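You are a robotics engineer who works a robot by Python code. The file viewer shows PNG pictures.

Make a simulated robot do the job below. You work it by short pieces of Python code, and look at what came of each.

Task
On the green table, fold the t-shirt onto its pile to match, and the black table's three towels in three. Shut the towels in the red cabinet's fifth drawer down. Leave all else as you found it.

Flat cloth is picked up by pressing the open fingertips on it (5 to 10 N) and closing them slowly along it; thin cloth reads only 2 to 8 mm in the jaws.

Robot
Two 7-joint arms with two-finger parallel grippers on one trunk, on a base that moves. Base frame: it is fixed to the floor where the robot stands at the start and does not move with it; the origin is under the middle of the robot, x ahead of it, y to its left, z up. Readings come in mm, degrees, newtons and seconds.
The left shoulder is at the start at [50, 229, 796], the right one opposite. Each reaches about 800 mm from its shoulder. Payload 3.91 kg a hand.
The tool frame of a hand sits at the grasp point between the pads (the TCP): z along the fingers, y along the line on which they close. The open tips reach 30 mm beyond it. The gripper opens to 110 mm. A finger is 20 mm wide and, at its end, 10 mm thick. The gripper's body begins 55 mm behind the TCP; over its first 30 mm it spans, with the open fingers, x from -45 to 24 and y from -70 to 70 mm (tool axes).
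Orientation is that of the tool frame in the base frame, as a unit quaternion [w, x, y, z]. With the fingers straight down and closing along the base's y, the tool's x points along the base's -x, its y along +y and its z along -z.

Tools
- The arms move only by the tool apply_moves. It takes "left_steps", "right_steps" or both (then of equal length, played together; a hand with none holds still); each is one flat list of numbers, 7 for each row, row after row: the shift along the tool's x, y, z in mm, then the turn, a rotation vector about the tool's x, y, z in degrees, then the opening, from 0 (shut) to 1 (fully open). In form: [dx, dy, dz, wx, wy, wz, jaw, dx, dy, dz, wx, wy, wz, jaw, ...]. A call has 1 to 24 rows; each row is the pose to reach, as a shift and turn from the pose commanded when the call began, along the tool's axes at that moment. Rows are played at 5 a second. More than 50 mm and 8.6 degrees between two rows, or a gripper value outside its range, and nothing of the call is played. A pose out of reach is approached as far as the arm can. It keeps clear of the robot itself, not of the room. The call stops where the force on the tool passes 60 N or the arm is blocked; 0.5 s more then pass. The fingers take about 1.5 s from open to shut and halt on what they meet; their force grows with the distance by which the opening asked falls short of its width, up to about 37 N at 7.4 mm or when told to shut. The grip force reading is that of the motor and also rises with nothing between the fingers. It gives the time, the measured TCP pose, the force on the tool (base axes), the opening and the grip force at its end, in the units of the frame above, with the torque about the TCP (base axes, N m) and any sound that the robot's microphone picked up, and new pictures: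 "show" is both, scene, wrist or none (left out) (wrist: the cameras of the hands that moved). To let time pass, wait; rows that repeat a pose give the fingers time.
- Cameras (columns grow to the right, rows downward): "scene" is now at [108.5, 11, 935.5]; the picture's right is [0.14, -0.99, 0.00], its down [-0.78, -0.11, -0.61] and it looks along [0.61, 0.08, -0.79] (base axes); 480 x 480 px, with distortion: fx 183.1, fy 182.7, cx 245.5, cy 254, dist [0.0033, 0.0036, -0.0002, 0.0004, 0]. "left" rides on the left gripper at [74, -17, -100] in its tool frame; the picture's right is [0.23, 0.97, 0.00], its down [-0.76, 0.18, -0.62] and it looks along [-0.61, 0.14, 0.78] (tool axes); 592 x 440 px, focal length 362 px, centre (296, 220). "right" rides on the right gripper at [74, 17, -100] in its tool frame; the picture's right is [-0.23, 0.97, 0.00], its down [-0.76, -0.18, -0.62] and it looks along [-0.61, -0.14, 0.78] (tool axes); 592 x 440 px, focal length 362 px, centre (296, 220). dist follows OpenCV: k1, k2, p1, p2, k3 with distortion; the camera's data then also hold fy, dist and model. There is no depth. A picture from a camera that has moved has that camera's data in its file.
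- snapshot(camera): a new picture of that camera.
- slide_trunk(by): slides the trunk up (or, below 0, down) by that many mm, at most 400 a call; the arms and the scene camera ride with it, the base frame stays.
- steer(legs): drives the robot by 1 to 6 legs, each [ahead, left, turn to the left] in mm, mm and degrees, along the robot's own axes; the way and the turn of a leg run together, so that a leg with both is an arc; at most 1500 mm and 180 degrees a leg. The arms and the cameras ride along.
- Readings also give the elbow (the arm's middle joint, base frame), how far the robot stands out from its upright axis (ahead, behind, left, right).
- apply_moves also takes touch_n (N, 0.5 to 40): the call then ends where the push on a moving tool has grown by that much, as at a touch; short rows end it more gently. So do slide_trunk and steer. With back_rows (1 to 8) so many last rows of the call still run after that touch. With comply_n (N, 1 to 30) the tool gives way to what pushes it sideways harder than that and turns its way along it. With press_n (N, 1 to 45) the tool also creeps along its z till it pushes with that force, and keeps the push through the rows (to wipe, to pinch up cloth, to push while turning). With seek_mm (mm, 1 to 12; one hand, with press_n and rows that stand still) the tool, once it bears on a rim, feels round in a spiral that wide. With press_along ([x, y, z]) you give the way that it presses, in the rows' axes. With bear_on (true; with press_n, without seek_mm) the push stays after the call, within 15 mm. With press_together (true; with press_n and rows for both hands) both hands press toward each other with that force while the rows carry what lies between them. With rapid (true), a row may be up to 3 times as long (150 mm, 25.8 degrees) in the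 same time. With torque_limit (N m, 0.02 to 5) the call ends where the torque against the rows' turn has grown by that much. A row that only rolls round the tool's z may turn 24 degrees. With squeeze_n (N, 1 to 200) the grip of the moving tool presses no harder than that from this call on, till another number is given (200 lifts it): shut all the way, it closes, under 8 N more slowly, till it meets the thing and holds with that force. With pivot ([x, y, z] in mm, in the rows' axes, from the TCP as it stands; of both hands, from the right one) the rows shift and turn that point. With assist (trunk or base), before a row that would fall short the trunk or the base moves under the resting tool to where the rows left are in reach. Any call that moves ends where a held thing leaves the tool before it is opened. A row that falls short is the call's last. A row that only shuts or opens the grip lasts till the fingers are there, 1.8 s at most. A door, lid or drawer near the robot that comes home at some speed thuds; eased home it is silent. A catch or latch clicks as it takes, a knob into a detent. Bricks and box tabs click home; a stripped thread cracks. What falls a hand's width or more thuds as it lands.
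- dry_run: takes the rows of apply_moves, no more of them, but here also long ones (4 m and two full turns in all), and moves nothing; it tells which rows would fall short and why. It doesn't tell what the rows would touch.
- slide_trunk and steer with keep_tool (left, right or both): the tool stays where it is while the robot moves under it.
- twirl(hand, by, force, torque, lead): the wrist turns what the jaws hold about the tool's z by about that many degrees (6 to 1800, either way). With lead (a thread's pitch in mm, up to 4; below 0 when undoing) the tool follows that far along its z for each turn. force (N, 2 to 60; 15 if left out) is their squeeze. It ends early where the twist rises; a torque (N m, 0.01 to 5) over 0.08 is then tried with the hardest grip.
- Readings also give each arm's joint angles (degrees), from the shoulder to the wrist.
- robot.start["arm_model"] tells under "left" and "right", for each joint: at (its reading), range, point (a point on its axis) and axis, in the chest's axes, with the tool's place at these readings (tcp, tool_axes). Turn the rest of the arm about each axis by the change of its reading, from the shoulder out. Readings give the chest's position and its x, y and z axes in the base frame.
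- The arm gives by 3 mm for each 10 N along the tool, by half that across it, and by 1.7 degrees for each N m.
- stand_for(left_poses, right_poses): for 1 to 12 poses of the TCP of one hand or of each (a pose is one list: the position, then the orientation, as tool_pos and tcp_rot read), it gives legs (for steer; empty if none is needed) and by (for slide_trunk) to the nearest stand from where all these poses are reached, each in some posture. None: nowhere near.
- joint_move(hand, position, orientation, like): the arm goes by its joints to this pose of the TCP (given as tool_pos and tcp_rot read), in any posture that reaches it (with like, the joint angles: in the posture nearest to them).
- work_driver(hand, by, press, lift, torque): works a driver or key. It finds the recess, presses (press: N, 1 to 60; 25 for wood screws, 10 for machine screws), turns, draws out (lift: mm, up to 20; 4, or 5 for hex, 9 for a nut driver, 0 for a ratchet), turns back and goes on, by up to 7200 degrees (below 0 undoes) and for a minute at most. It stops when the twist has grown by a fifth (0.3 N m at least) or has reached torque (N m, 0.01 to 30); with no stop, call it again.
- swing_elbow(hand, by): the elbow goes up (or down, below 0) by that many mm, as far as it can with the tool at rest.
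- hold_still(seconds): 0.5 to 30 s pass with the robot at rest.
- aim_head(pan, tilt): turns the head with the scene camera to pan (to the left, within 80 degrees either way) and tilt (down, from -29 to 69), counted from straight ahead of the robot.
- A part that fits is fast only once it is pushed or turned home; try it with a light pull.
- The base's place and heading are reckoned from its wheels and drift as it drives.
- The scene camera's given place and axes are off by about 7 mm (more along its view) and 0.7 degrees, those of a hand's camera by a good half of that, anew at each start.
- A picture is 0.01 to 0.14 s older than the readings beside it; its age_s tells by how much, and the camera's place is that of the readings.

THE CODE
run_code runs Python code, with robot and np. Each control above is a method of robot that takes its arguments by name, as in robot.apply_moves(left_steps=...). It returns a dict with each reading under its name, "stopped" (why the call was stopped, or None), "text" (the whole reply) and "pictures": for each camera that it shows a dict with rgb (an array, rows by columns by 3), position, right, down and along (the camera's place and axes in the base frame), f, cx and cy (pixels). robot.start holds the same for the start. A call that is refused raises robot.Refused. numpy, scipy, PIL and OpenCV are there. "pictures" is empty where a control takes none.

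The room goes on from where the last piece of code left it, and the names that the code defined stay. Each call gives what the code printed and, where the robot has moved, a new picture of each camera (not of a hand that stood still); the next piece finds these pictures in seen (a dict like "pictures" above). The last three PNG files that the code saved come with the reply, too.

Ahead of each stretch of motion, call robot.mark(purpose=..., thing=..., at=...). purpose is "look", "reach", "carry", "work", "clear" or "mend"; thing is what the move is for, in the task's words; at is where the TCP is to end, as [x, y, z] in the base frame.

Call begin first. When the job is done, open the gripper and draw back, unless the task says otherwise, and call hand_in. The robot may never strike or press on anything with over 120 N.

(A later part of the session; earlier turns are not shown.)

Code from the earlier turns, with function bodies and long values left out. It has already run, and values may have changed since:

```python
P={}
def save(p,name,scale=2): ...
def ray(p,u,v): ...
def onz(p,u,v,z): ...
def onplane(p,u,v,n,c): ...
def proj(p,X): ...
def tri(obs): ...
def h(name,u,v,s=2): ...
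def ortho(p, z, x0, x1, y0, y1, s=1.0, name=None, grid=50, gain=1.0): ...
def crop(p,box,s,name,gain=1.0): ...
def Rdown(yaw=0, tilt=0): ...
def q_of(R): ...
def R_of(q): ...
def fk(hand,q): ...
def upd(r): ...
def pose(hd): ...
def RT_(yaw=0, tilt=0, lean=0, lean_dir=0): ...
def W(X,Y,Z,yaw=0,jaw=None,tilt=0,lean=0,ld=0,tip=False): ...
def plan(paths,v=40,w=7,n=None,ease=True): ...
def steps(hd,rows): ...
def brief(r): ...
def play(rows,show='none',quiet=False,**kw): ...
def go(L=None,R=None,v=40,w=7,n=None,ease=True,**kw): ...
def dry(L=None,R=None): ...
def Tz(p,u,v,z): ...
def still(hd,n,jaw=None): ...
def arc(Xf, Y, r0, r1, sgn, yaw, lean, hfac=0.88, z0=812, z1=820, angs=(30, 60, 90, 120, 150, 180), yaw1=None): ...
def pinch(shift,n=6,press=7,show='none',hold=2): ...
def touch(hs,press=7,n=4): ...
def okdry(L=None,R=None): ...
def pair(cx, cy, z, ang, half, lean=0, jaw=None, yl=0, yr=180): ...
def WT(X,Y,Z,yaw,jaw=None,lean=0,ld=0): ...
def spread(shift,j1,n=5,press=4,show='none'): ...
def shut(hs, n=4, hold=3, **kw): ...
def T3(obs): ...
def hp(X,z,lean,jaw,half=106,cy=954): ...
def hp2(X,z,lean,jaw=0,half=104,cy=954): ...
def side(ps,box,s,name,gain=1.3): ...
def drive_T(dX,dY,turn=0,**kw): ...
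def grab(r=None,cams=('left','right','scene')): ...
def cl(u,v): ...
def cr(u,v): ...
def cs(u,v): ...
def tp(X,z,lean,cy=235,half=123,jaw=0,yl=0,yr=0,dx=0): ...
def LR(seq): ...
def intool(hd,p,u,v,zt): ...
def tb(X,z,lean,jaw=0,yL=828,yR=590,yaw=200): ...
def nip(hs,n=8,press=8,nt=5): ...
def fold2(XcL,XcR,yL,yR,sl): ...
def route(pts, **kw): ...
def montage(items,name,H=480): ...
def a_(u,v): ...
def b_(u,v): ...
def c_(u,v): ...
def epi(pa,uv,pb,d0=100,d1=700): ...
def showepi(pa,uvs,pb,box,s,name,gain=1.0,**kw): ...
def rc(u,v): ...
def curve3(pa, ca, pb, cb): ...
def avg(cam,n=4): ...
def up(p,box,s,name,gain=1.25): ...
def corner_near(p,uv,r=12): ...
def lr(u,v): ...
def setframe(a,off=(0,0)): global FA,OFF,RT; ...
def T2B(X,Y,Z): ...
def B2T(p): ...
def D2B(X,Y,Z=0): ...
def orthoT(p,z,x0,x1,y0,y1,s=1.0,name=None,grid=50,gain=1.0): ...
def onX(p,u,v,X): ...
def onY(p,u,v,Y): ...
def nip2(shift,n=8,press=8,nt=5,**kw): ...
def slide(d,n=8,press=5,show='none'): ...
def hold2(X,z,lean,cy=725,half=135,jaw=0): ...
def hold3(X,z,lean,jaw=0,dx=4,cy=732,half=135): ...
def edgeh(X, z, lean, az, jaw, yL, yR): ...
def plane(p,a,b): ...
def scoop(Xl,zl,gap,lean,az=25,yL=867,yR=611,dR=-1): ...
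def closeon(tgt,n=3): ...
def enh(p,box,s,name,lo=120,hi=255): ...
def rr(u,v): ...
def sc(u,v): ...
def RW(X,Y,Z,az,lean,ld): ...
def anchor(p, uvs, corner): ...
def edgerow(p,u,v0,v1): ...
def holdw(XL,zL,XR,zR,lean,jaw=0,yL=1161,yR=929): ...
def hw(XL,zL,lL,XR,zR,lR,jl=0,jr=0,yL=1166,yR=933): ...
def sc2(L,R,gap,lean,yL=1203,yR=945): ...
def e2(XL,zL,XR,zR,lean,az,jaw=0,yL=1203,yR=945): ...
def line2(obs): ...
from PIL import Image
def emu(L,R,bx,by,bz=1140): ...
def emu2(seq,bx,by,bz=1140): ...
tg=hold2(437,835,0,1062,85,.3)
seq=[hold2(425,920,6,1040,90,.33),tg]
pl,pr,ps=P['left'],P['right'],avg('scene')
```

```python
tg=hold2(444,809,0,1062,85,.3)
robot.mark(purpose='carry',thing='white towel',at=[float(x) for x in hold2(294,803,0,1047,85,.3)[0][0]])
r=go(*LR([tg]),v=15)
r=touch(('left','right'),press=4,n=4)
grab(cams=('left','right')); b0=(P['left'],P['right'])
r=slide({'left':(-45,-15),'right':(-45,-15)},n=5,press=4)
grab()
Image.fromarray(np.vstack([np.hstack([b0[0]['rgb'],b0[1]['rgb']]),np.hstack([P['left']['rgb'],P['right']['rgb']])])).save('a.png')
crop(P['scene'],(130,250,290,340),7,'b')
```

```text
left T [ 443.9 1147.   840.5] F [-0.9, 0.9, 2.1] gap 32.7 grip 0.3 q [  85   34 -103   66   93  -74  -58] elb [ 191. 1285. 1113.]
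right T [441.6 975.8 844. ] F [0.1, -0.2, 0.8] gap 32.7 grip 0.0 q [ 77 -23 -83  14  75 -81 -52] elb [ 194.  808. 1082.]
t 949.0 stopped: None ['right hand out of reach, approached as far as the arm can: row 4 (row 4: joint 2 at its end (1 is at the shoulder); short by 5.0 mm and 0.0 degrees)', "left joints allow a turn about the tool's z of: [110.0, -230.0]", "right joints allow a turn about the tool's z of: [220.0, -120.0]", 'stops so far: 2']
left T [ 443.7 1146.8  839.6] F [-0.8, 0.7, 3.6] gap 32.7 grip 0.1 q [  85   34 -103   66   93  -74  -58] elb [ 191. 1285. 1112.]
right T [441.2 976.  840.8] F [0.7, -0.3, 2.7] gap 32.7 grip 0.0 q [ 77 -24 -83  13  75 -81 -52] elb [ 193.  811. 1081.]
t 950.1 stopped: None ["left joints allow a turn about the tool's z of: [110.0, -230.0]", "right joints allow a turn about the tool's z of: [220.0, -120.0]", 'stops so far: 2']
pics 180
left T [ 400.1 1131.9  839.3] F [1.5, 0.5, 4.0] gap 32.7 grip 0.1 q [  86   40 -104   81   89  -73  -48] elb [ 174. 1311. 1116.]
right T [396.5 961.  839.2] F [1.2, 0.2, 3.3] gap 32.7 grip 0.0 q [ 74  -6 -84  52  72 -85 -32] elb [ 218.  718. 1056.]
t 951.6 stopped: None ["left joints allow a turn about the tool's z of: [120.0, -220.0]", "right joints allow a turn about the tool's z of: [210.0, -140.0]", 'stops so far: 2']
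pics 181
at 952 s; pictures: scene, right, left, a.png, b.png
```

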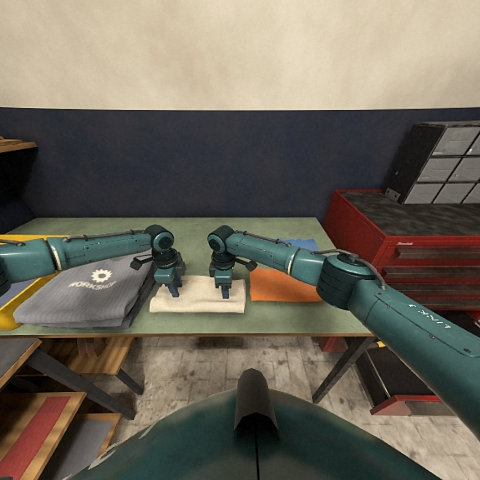

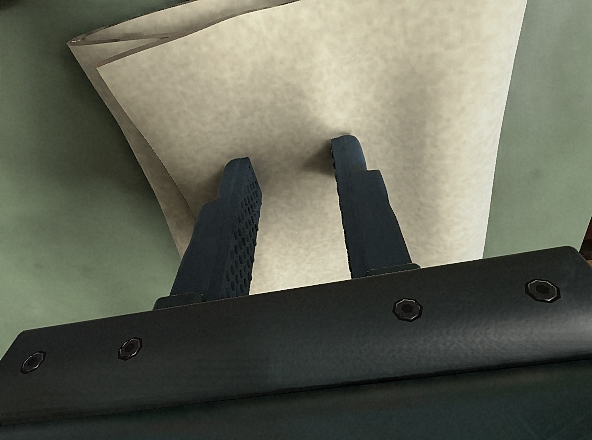

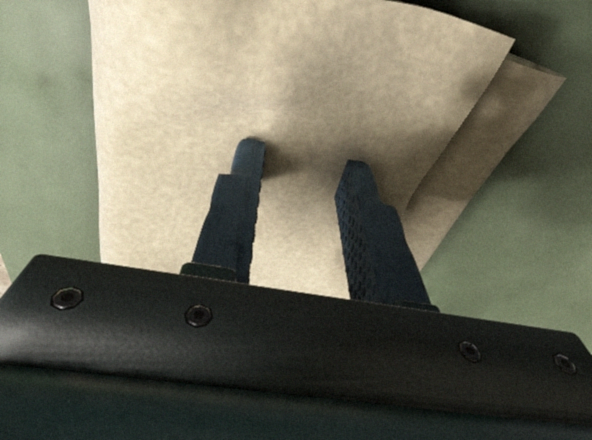

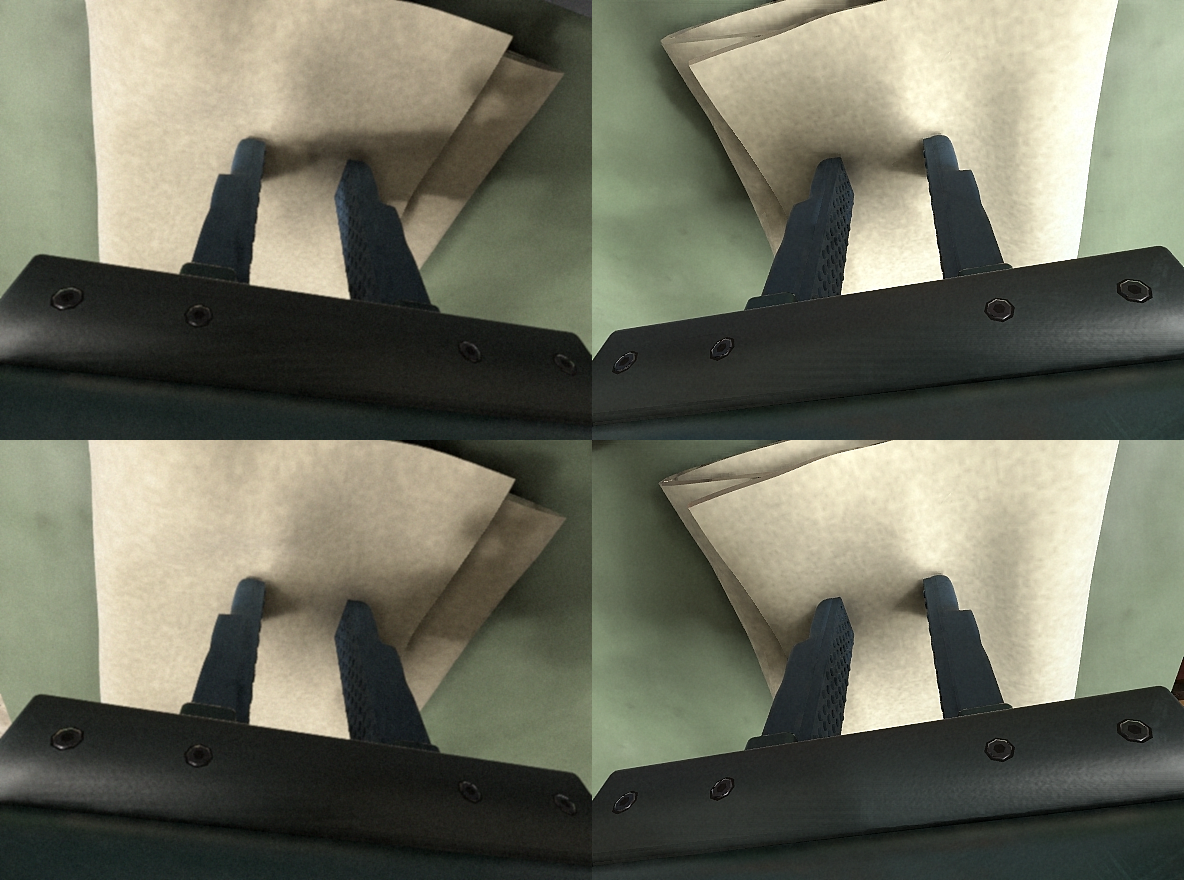

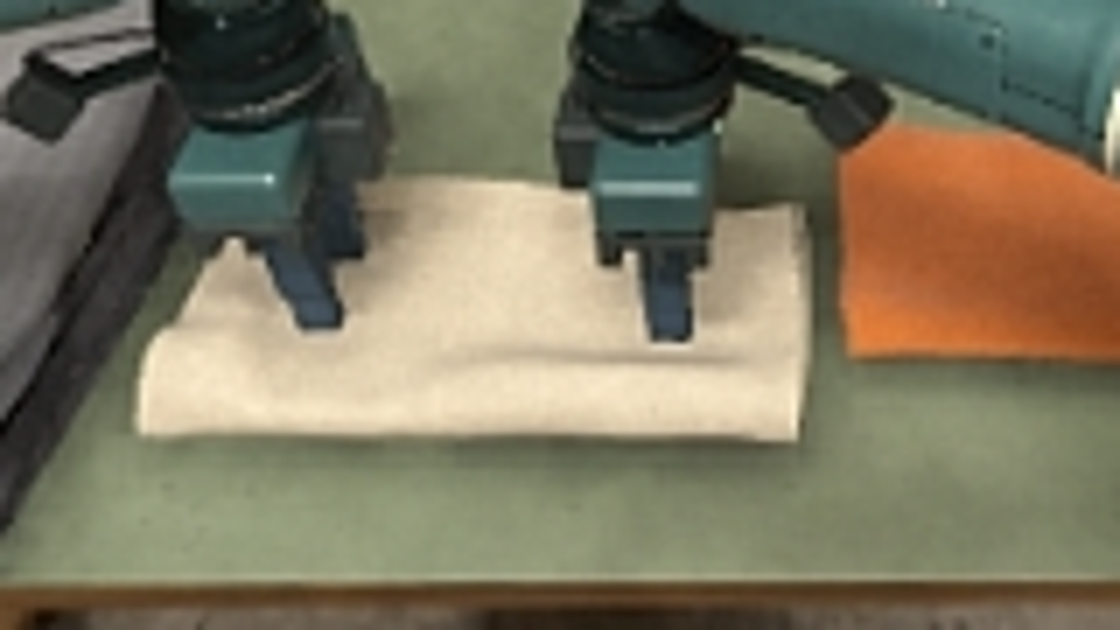

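```python
r=slide({'left':(-104,0),'right':(-102,0)},n=8,press=4)
grab(); crop(P['scene'],(120,280,290,370),7,'b')
pl,pr=P['left'],P['right']; save(pl,'l',1.5); save(pr,'r',1.5)
```

```text
left T [ 296.3 1131.5  840.1] F [1.1, -0.6, 3.9] gap 32.7 grip 0.6 q [  85   53 -105  109   81  -73  -32] elb [ 126. 1363. 1118.]
right T [294.3 959.9 838.8] F [1.7, -0.1, 3.6] gap 32.7 grip 0.1 q [ 69   4 -85  83  69 -90 -11] elb [ 214.  668. 1032.]
t 953.7 stopped: None ["left joints allow a turn about the tool's z of: [140.0, -200.0]", "right joints allow a turn about the tool's z of: [200.0, -160.0]", 'stops so far: 2']
pics 182
at 954 s; pictures: scene, right, left, b.png, l.png, r.png
```

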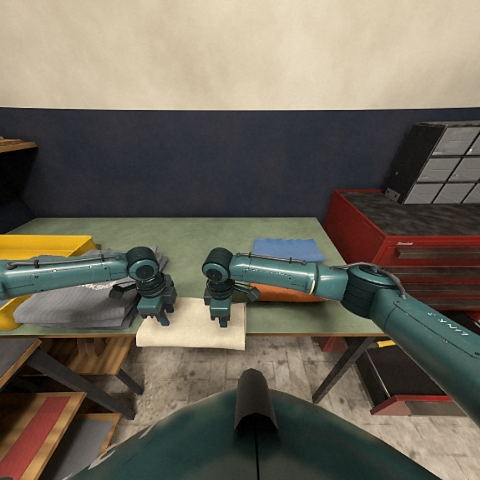

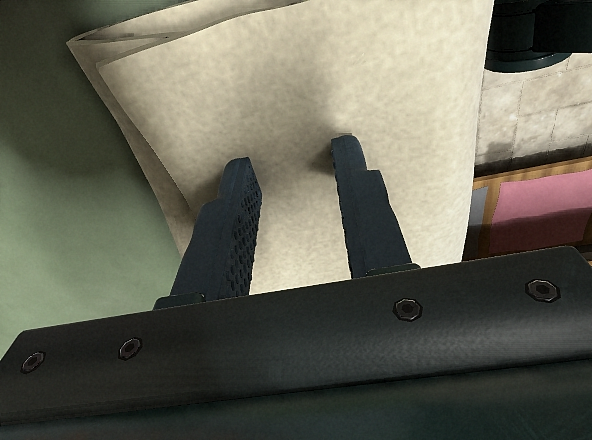

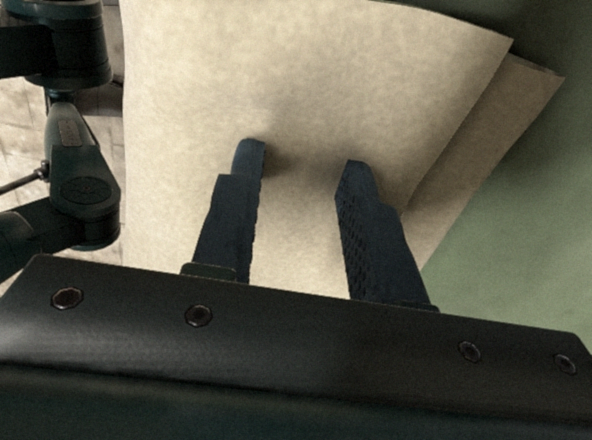

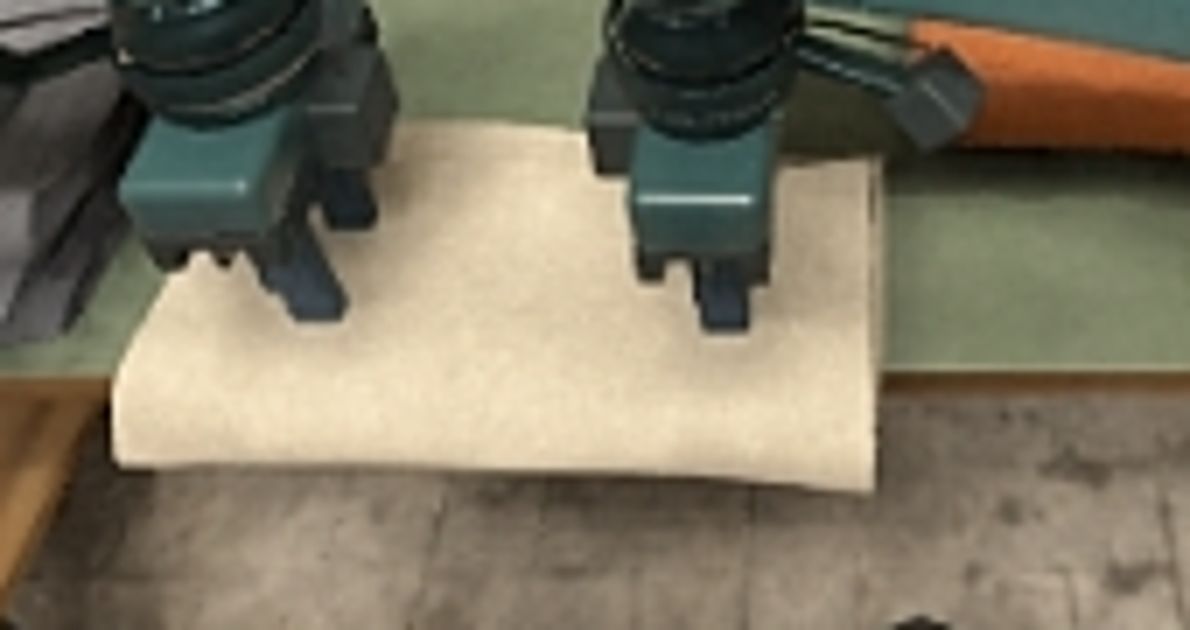

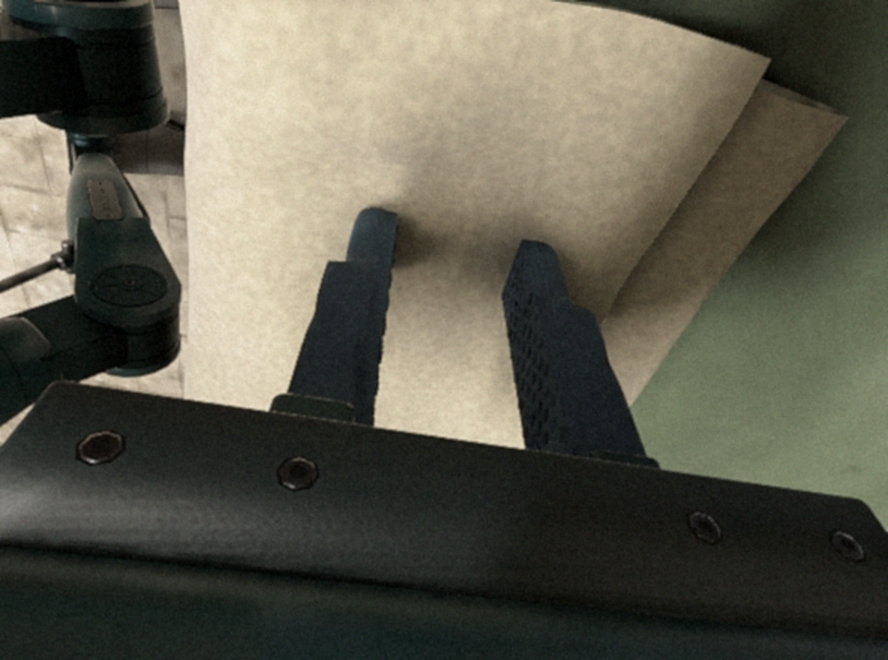

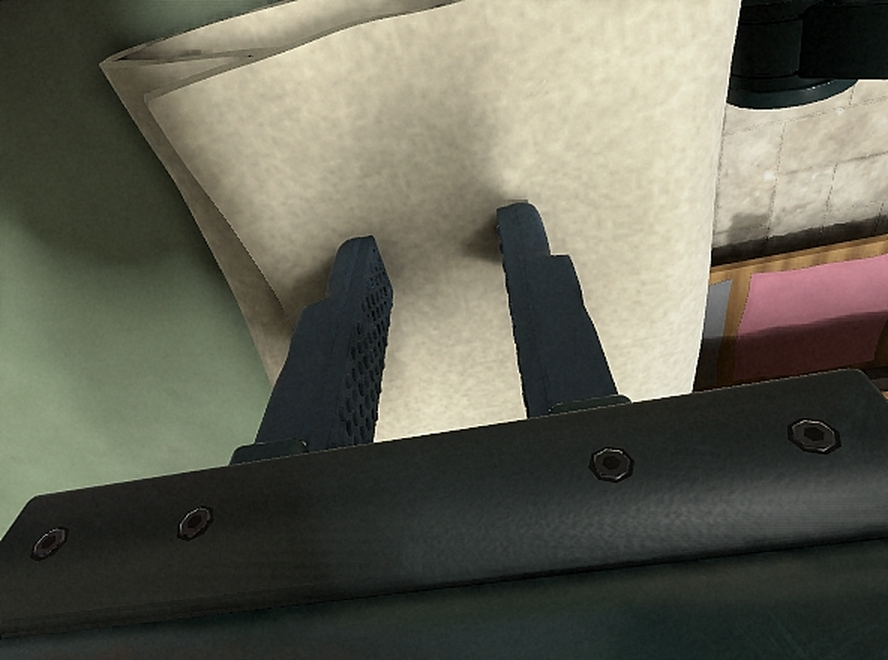

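```python
seq=[hold2(295,835,0,1046,86,.3),hold2(335,875,0,950,88,.3),hold2(420,865,0,780,88,.3),hold2(441,835,0,734,88,.3)]
ok=okdry(*LR(seq+[hold2(441,808,0,734,88,.3)])); print(ok)
if ok:
    robot.mark(purpose='reach',thing='orange towel',at=[float(x) for x in seq[-1][0][0]])
    r=go(*LR(seq)); grab(); save(P['scene'],'s')
    pl,pr=P['left'],P['right']
```

```text
True
left T [439.6 822.8 862.2] F [-0.4, 0.3, 0.1] gap 32.7 grip 0.0 q [ 82 -19 -96  23  90 -82 -48] elb [ 207. 1007. 1097.]
right T [442.4 646.9 864.4] F [-0.1, -0.3, 0.6] gap 32.7 grip 0.0 q [ 74  35 -78  68  77 -88 -58] elb [ 178.  506. 1070.]
t 956.9 stopped: None ["left joints allow a turn about the tool's z of: [120.0, -220.0]", "right joints allow a turn about the tool's z of: [230.0, -110.0]", 'stops so far: 2']
pics 183
at 957 s; pictures: scene, right, left, s.png
```

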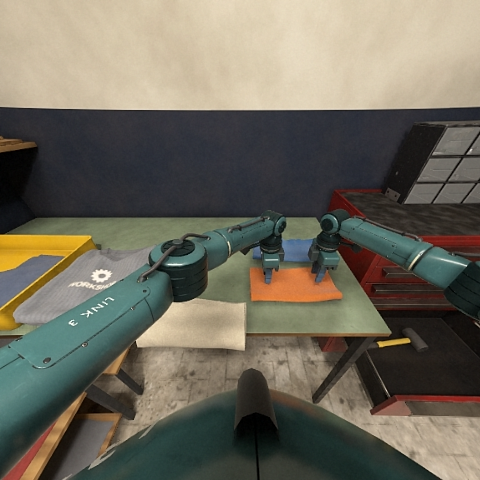

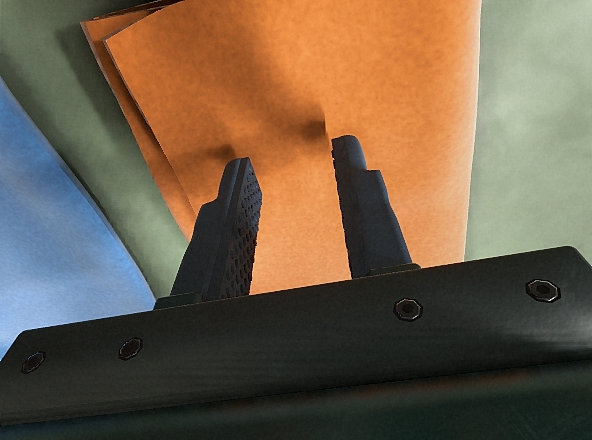

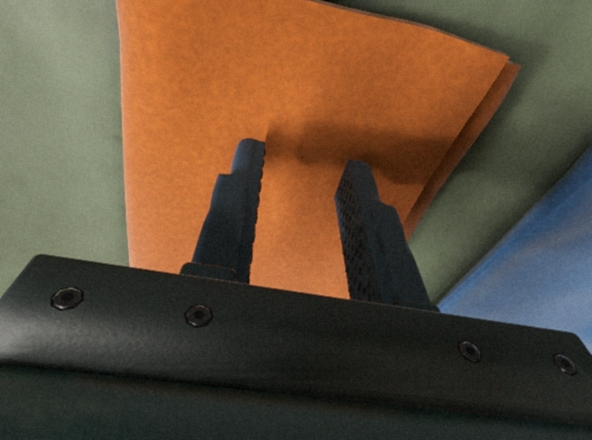

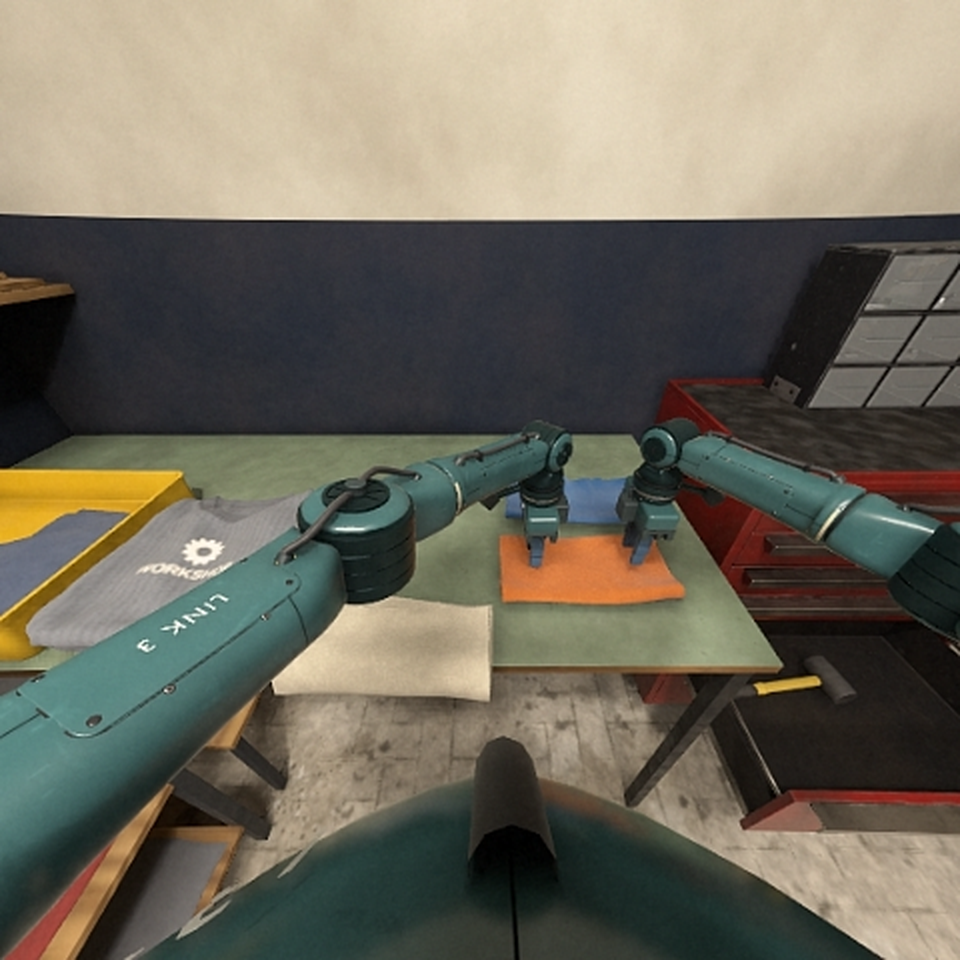

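```python
print('L',Tz(pl,117,20,815),Tz(pl,123,130,815),Tz(pl,128,250,815),'R',Tz(pr,481,20,815),Tz(pr,477,130,815),Tz(pr,467,250,815))
tg=(WT(439,822,810,-90,.3),WT(441,646,810,90,.3))
robot.mark(purpose='carry',thing='orange towel',at=[float(x) for x in hold2(294,808,0,720,88,.3)[0][0]])
r=go(*LR([tg]),v=15)
r=touch(('left','right'),press=4,n=4)
r=slide({'left':(-145,-15),'right':(-145,-15)},n=11,press=4)
grab(); save(P['scene'],'s')
```

```text
L [363.9 856.3 815. ] [363.5 812.4 815. ] [362.  738.4 815. ] R [364.7 612.7 815. ] [362.6 657.1 815. ] [362.2 731.  815. ]
left T [438.9 821.9 840.6] F [-0.6, 0.1, 2.8] gap 32.7 grip 0.0 q [ 79 -22 -96  17  89 -80 -51] elb [ 199.  994. 1085.]
right T [441.1 645.8 840.8] F [0.0, -0.1, 2.0] gap 32.3 grip 0.1 q [ 72  35 -78  67  75 -86 -59] elb [ 176.  508. 1060.]
t 957.9 stopped: None ["left joints allow a turn about the tool's z of: [120.0, -220.0]", "right joints allow a turn about the tool's z of: [230.0, -110.0]", 'stops so far: 2']
left T [439.  821.9 840.1] F [-0.4, 0.2, 3.8] gap 32.7 grip 0.0 q [ 79 -22 -96  17  89 -80 -51] elb [ 199.  993. 1084.]
right T [441.  646.1 839.8] F [0.5, -0.6, 2.8] gap 32.3 grip 0.0 q [ 71  35 -78  67  75 -85 -59] elb [ 176.  508. 1059.]
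t 958.9 stopped: None ["left joints allow a turn about the tool's z of: [120.0, -220.0]", "right joints allow a turn about the tool's z of: [280.0, -110.0]", 'stops so far: 2']
left T [296.  806.5 839.7] F [1.3, 0.2, 4.0] gap 32.7 grip 0.1 q [ 80  -2 -98  77  81 -80 -10] elb [ 228. 1095. 1082.]
right T [296.  631.9 838.8] F [1.7, -0.2, 4.3] gap 32.3 grip 0.0 q [ 63  58 -77 108  73 -85 -40] elb [  87.  417. 1060.]
t 961.5 stopped: None ["left joints allow a turn about the tool's z of: [160.0, -210.0]", "right joints allow a turn about the tool's z of: [230.0, -130.0]", 'stops so far: 2']
pics 184
at 962 s; pictures: scene, right, left, s.png
```

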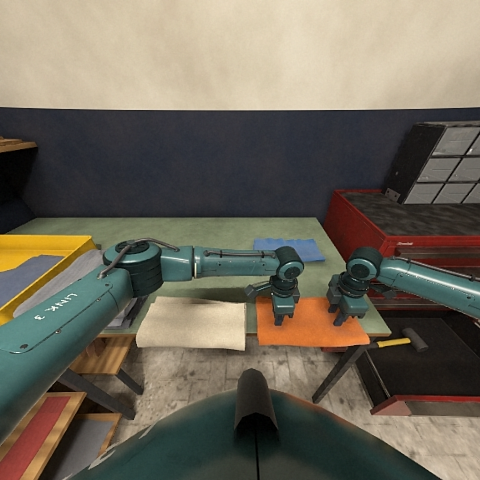

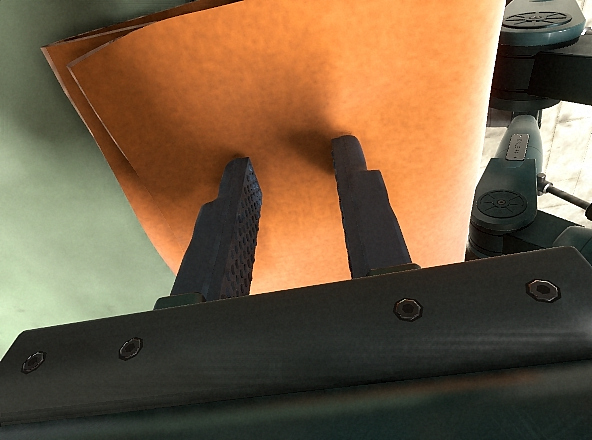

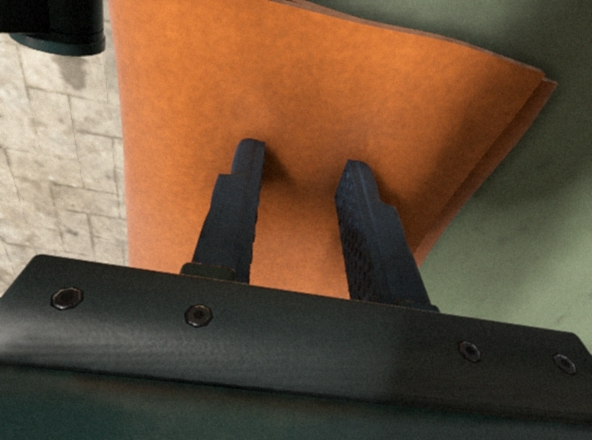

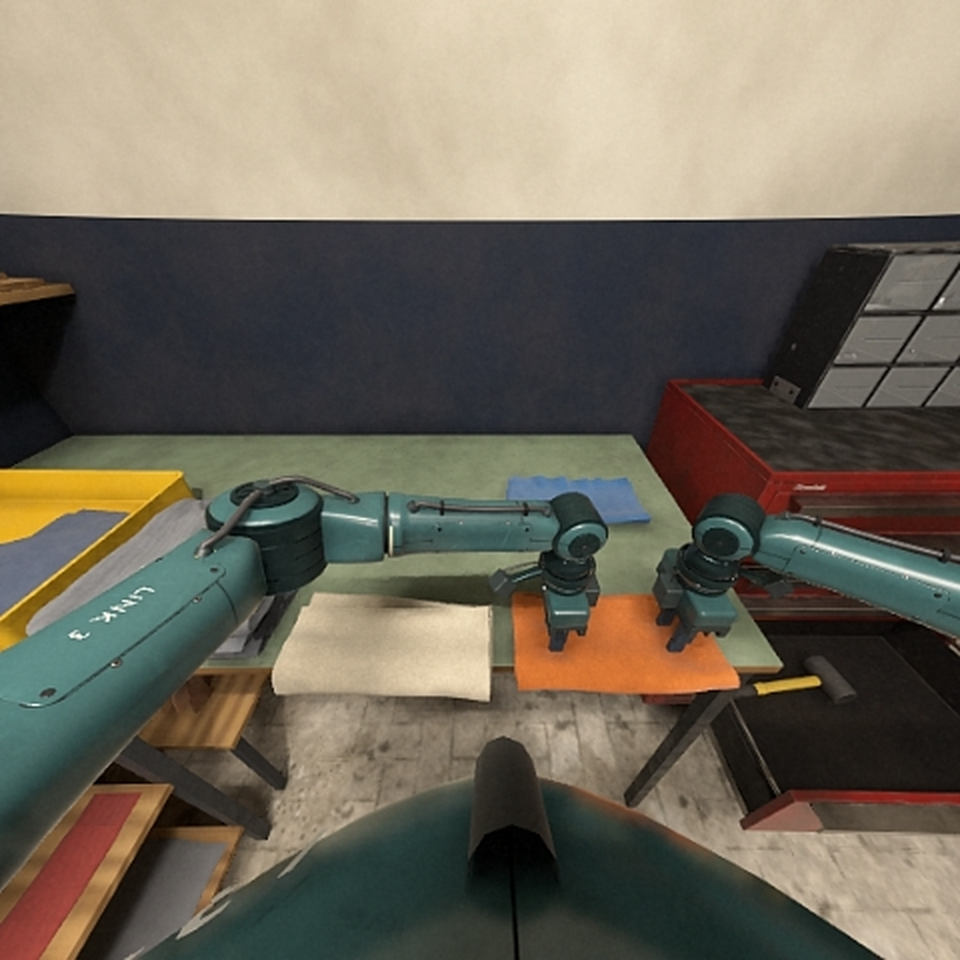

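```python
yL,yR=812,628
def sc(Xl,zl,gap,lean,az=22,yl=None,yr=None): return scoop(Xl,zl,gap,lean,az=az,yL=yl or yL,yR=yr or yR,dR=0)
seq=[edgeh(292,838,4,2,.33,807,632),edgeh(255,850,28,10,.45,809,630),edgeh(205,830,58,17,.55,811,629),sc(190,768,66,88)]
nxt=[sc(246,768,66,90),sc(246,797,10,90)]
ok=okdry(*LR(seq+nxt)); print(ok)
if ok:
    robot.mark(purpose='reach',thing='orange towel',at=[float(x) for x in seq[-1][0][0]])
    r=go(*LR(seq)); grab(); save(P['scene'],'s'); save(P['left'],'l'); save(P['right'],'r')
```

```text
left hand would fall short: row 4, 5 (row 4: the arm would meet the robot's body; short by 37.0 mm and 24.0 degrees; another posture of the arm reaches the last pose; with assist the robot looks for a place from which the rows are in reach)
False
at 962 s; pictures: scene
```

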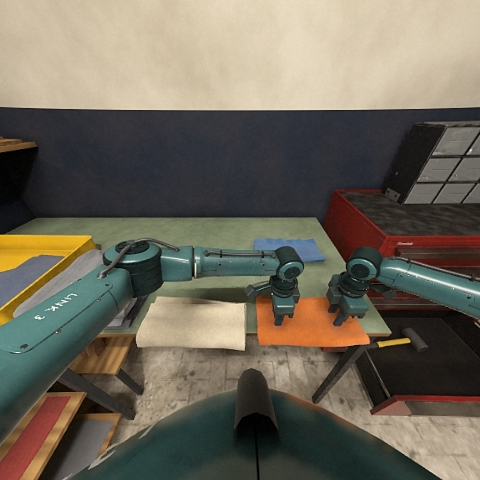

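```python
for az in(22,30):
  for ln in(55,62):
    seq=[edgeh(292,838,4,2,.33,807,632),edgeh(262,850,24,az*.4,.5,809,630),sc(205,790,74,ln-8,az*.8),sc(205,762,74,ln,az)]
    nxt=[sc(228,760,74,ln+12,az),sc(246,768,66,85,az),sc(246,797,10,90,az)]
    print(az,ln,okdry(*LR(seq+nxt)))
```

```text
22 55 True
22 62 True
30 55 True
30 62 True
at 962 s; pictures: scene
```

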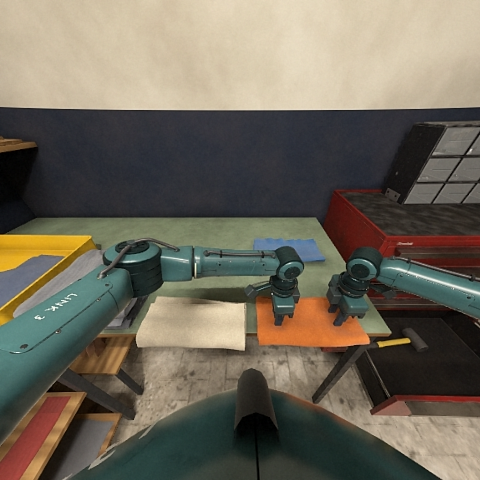

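```python
az=22
seq=[edgeh(292,840,4,2,.33,807,632),edgeh(260,855,24,9,.55,809,630),sc(202,795,80,52,18),sc(203,762,80,62,22)]
if okdry(*LR(seq)):
    robot.mark(purpose='reach',thing='orange towel',at=[float(x) for x in seq[-1][0][0]])
    r=go(*LR(seq)); grab(); save(P['scene'],'s'); save(P['left'],'l'); save(P['right'],'r')
```

```text
left T [195.2 822.9 809.1] F [0.1, 1.6, -2.6] gap 78.3 grip 0.1 q [  74   -5 -134  116   -4  -95   46] elb [ 216. 1087. 1042.]
right T [196.2 616.2 808.8] F [0.4, -0.3, 0.6] gap 80.9 grip 0.0 q [ 32  87 -97 128 -69 -36  49] elb [ -60.  361. 1107.]
t 964.3 stopped: None ["left joints allow a turn about the tool's z of: [240.0, -190.0]", "right joints allow a turn about the tool's z of: [120.0, -220.0]", 'stops so far: 2']
pics 185
at 964 s; pictures: scene, right, left, s.png, l.png, r.png
```

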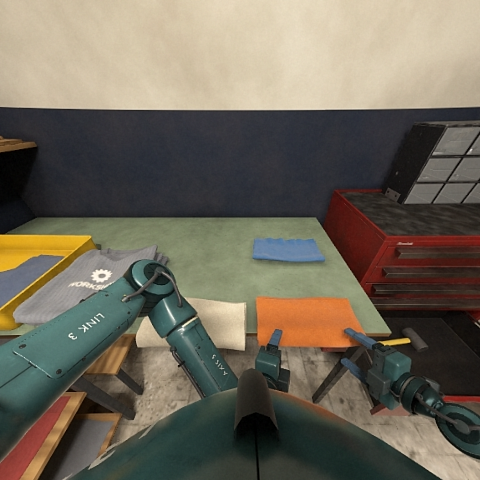

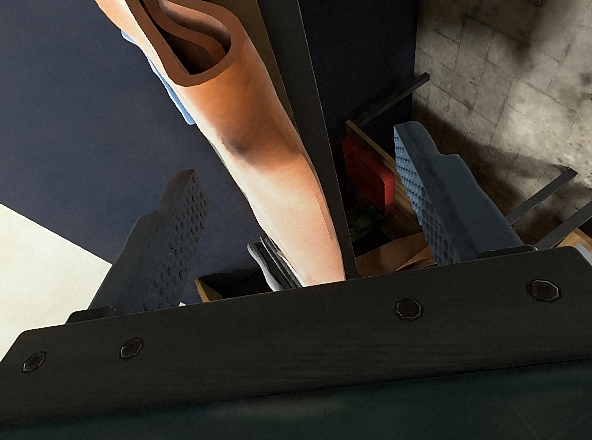

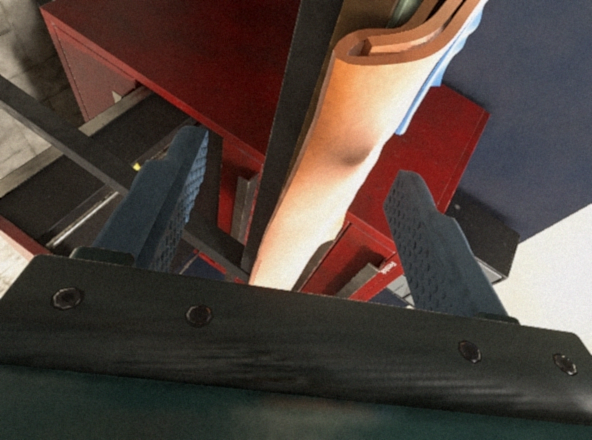

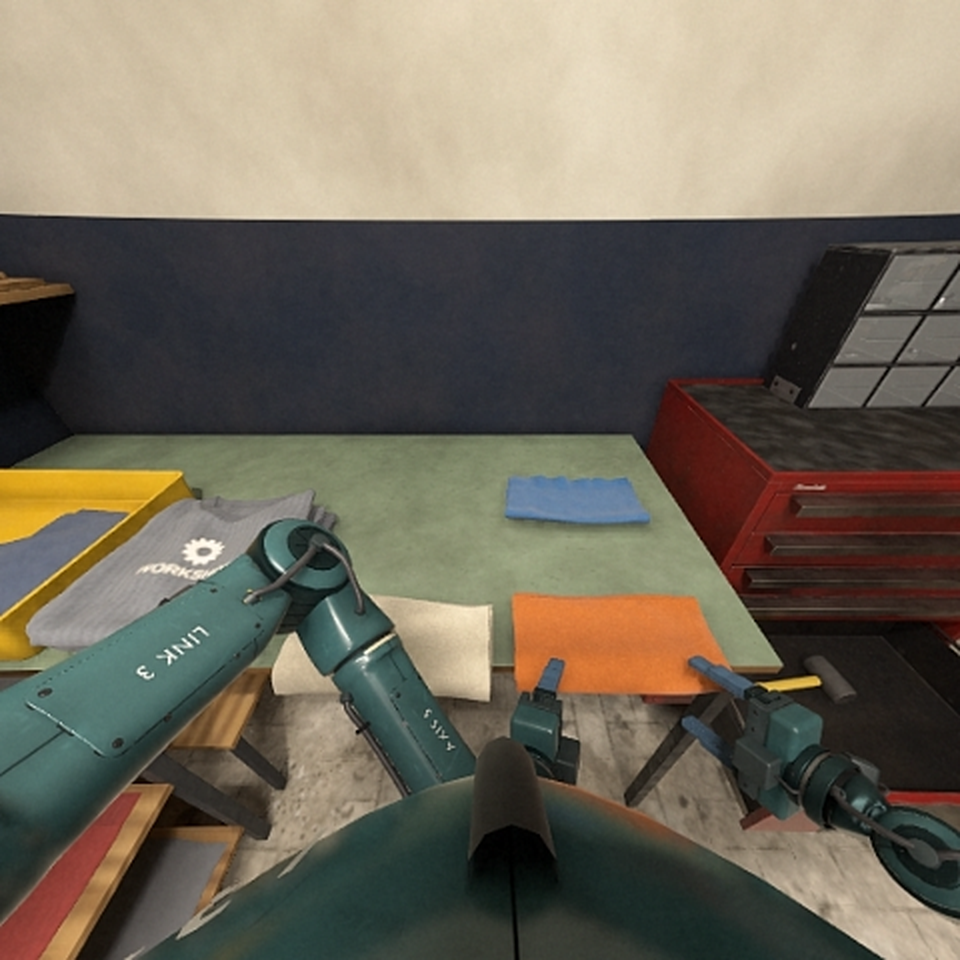

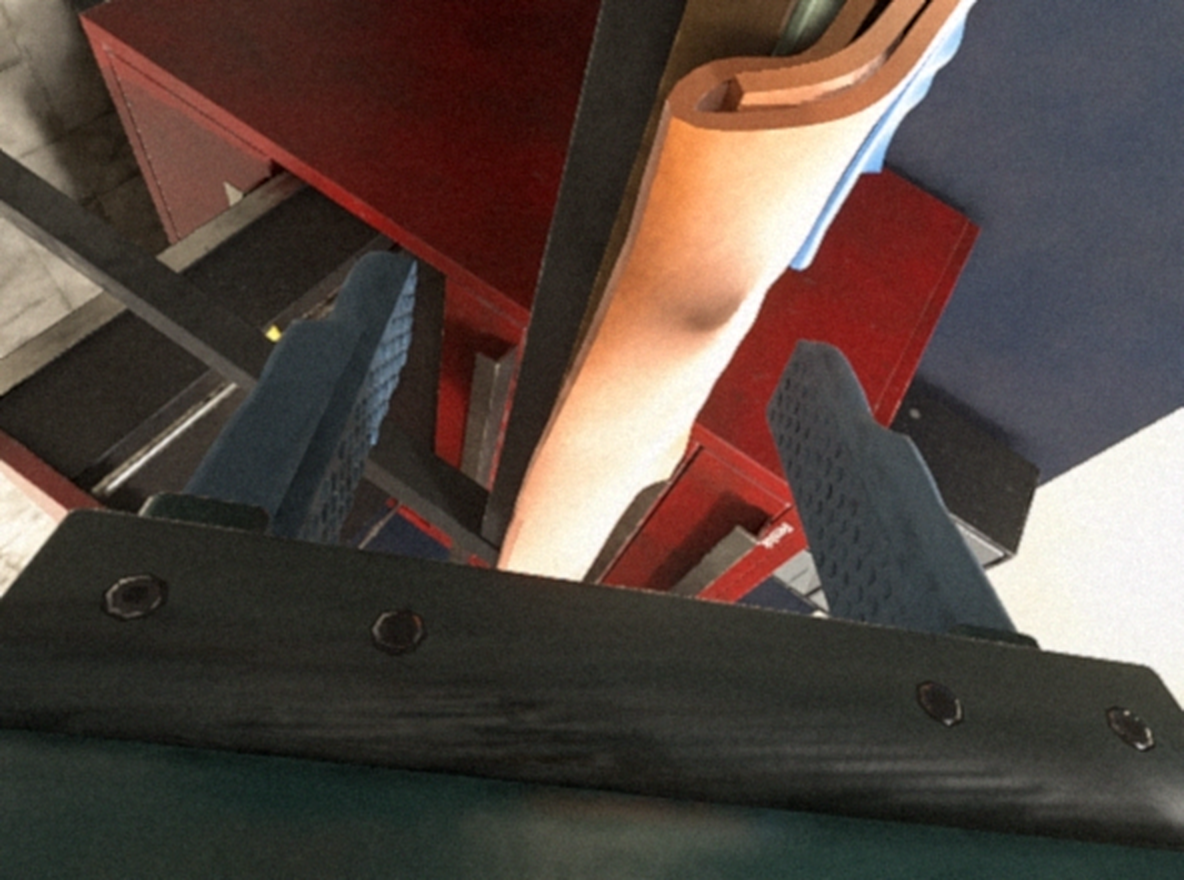

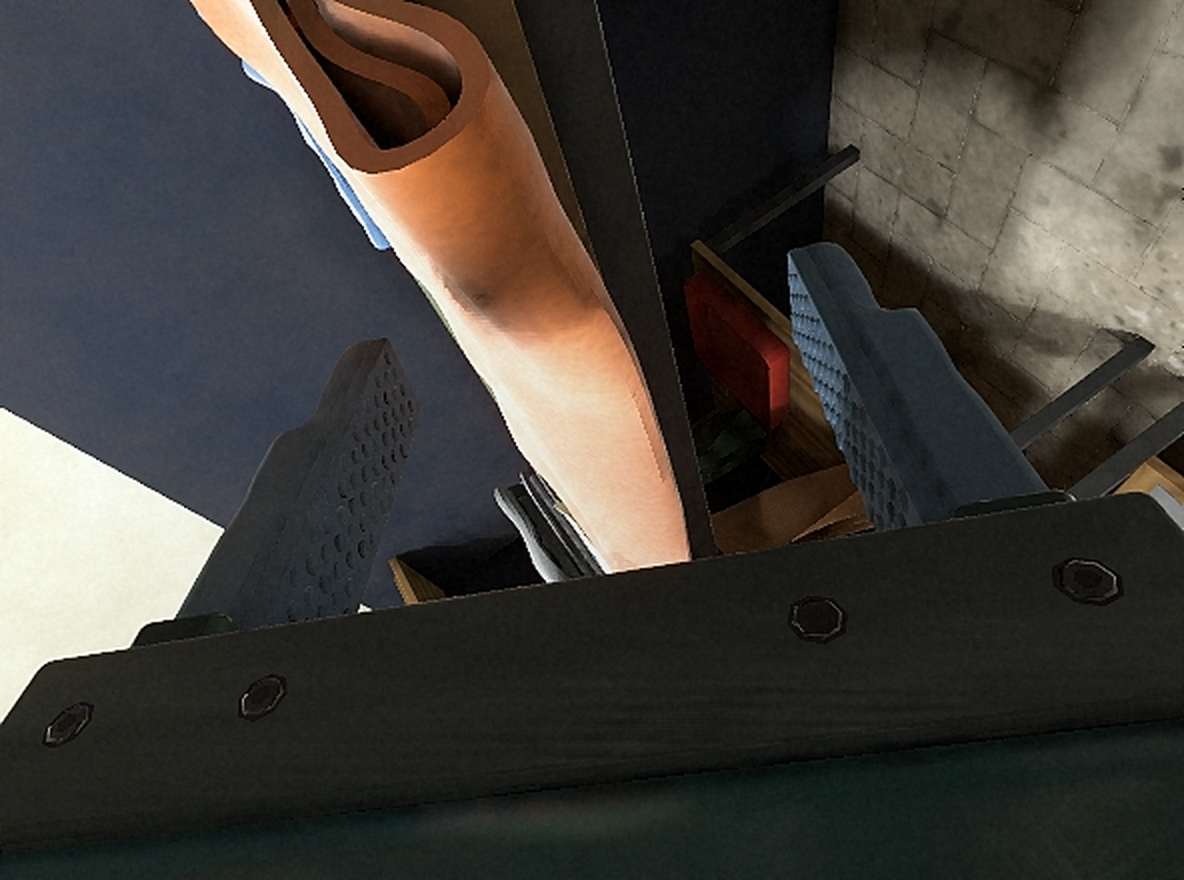

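```python
pl,pr=P['left'],P['right']
print('left end profile',[onY(pl,u/2,v/2,868) for u,v in[(668,100),(740,58),(780,55),(740,128),(850,115),(930,40)]])
print('right end profile',[onY(pr,u/2,v/2,570) for u,v in[(490,90),(440,15),(370,170),(300,80)]])
print('at fingers',onY(pl,600/2,300/2,812),onY(pl,750/2,310/2,812),onY(pr,600/2,290/2,628),onY(pr,440/2,300/2,628))
print('board lower edge',line2([(pl,680/2,20/2),(pr,520/2,20/2)]),'apron lower',line2([(pl,597/2,20/2),(pr,600/2,20/2)]))
print(onX(pl,800/2,25/2,257),onX(pl,680/2,20/2,257),onX(pr,520/2,20/2,257))
```

```text
left end profile [array([215., 868., 796.]), array([233., 868., 799.]), array([239., 868., 803.]), array([218., 868., 807.]), array([235., 868., 817.]), array([266., 868., 820.])]
right end profile [array([221., 570., 797.]), array([243., 570., 793.]), array([219., 570., 817.]), array([248., 570., 817.])]
at fingers [227. 812. 793.] [248. 812. 820.] [229. 628. 787.] [252. 628. 816.]
board lower edge [ 76. 844.] apron lower [ 80. 849.]
[257. 864. 800.] [257. 854. 780.] [257. 585. 776.]
at 964 s; pictures: none, as the robot has not moved
```

```python
seq=[sc(228,766,70,73),sc(248,775,56,84),sc(249,792,32,87)]
if okdry(*LR(seq)):
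    robot.mark(purpose='reach',thing='orange towel',at=[float(x) for x in sc(249,799,9,87)[0][0]])
    r=go(*LR(seq),v=25,quiet=True)
    if not r['stopped']: r=closeon(sc(249,799,9,87))
    grab(); save(P['left'],'l'); save(P['right'],'r')
```

```text
left T [221.3 823.1 805.2] F [0.8, 2.3, -1.6] gap 7.2 grip 37.8 q [  56    2 -130  101  -39  -98   27] elb [ 176. 1124.  957.]
right T [221.1 616.8 805.1] F [0.7, -0.3, 0.9] gap 8.0 grip 36.8 q [ 28  75 -98 113 -93 -60  57] elb [ -33.  375. 1049.]
t 967.3 stopped: None ["left joints allow a turn about the tool's z of: [220.0, -170.0]", "right joints allow a turn about the tool's z of: [110.0, -230.0]", 'stops so far: 2']
pics 186
at 967 s; pictures: scene, right, left, l.png, r.png
```

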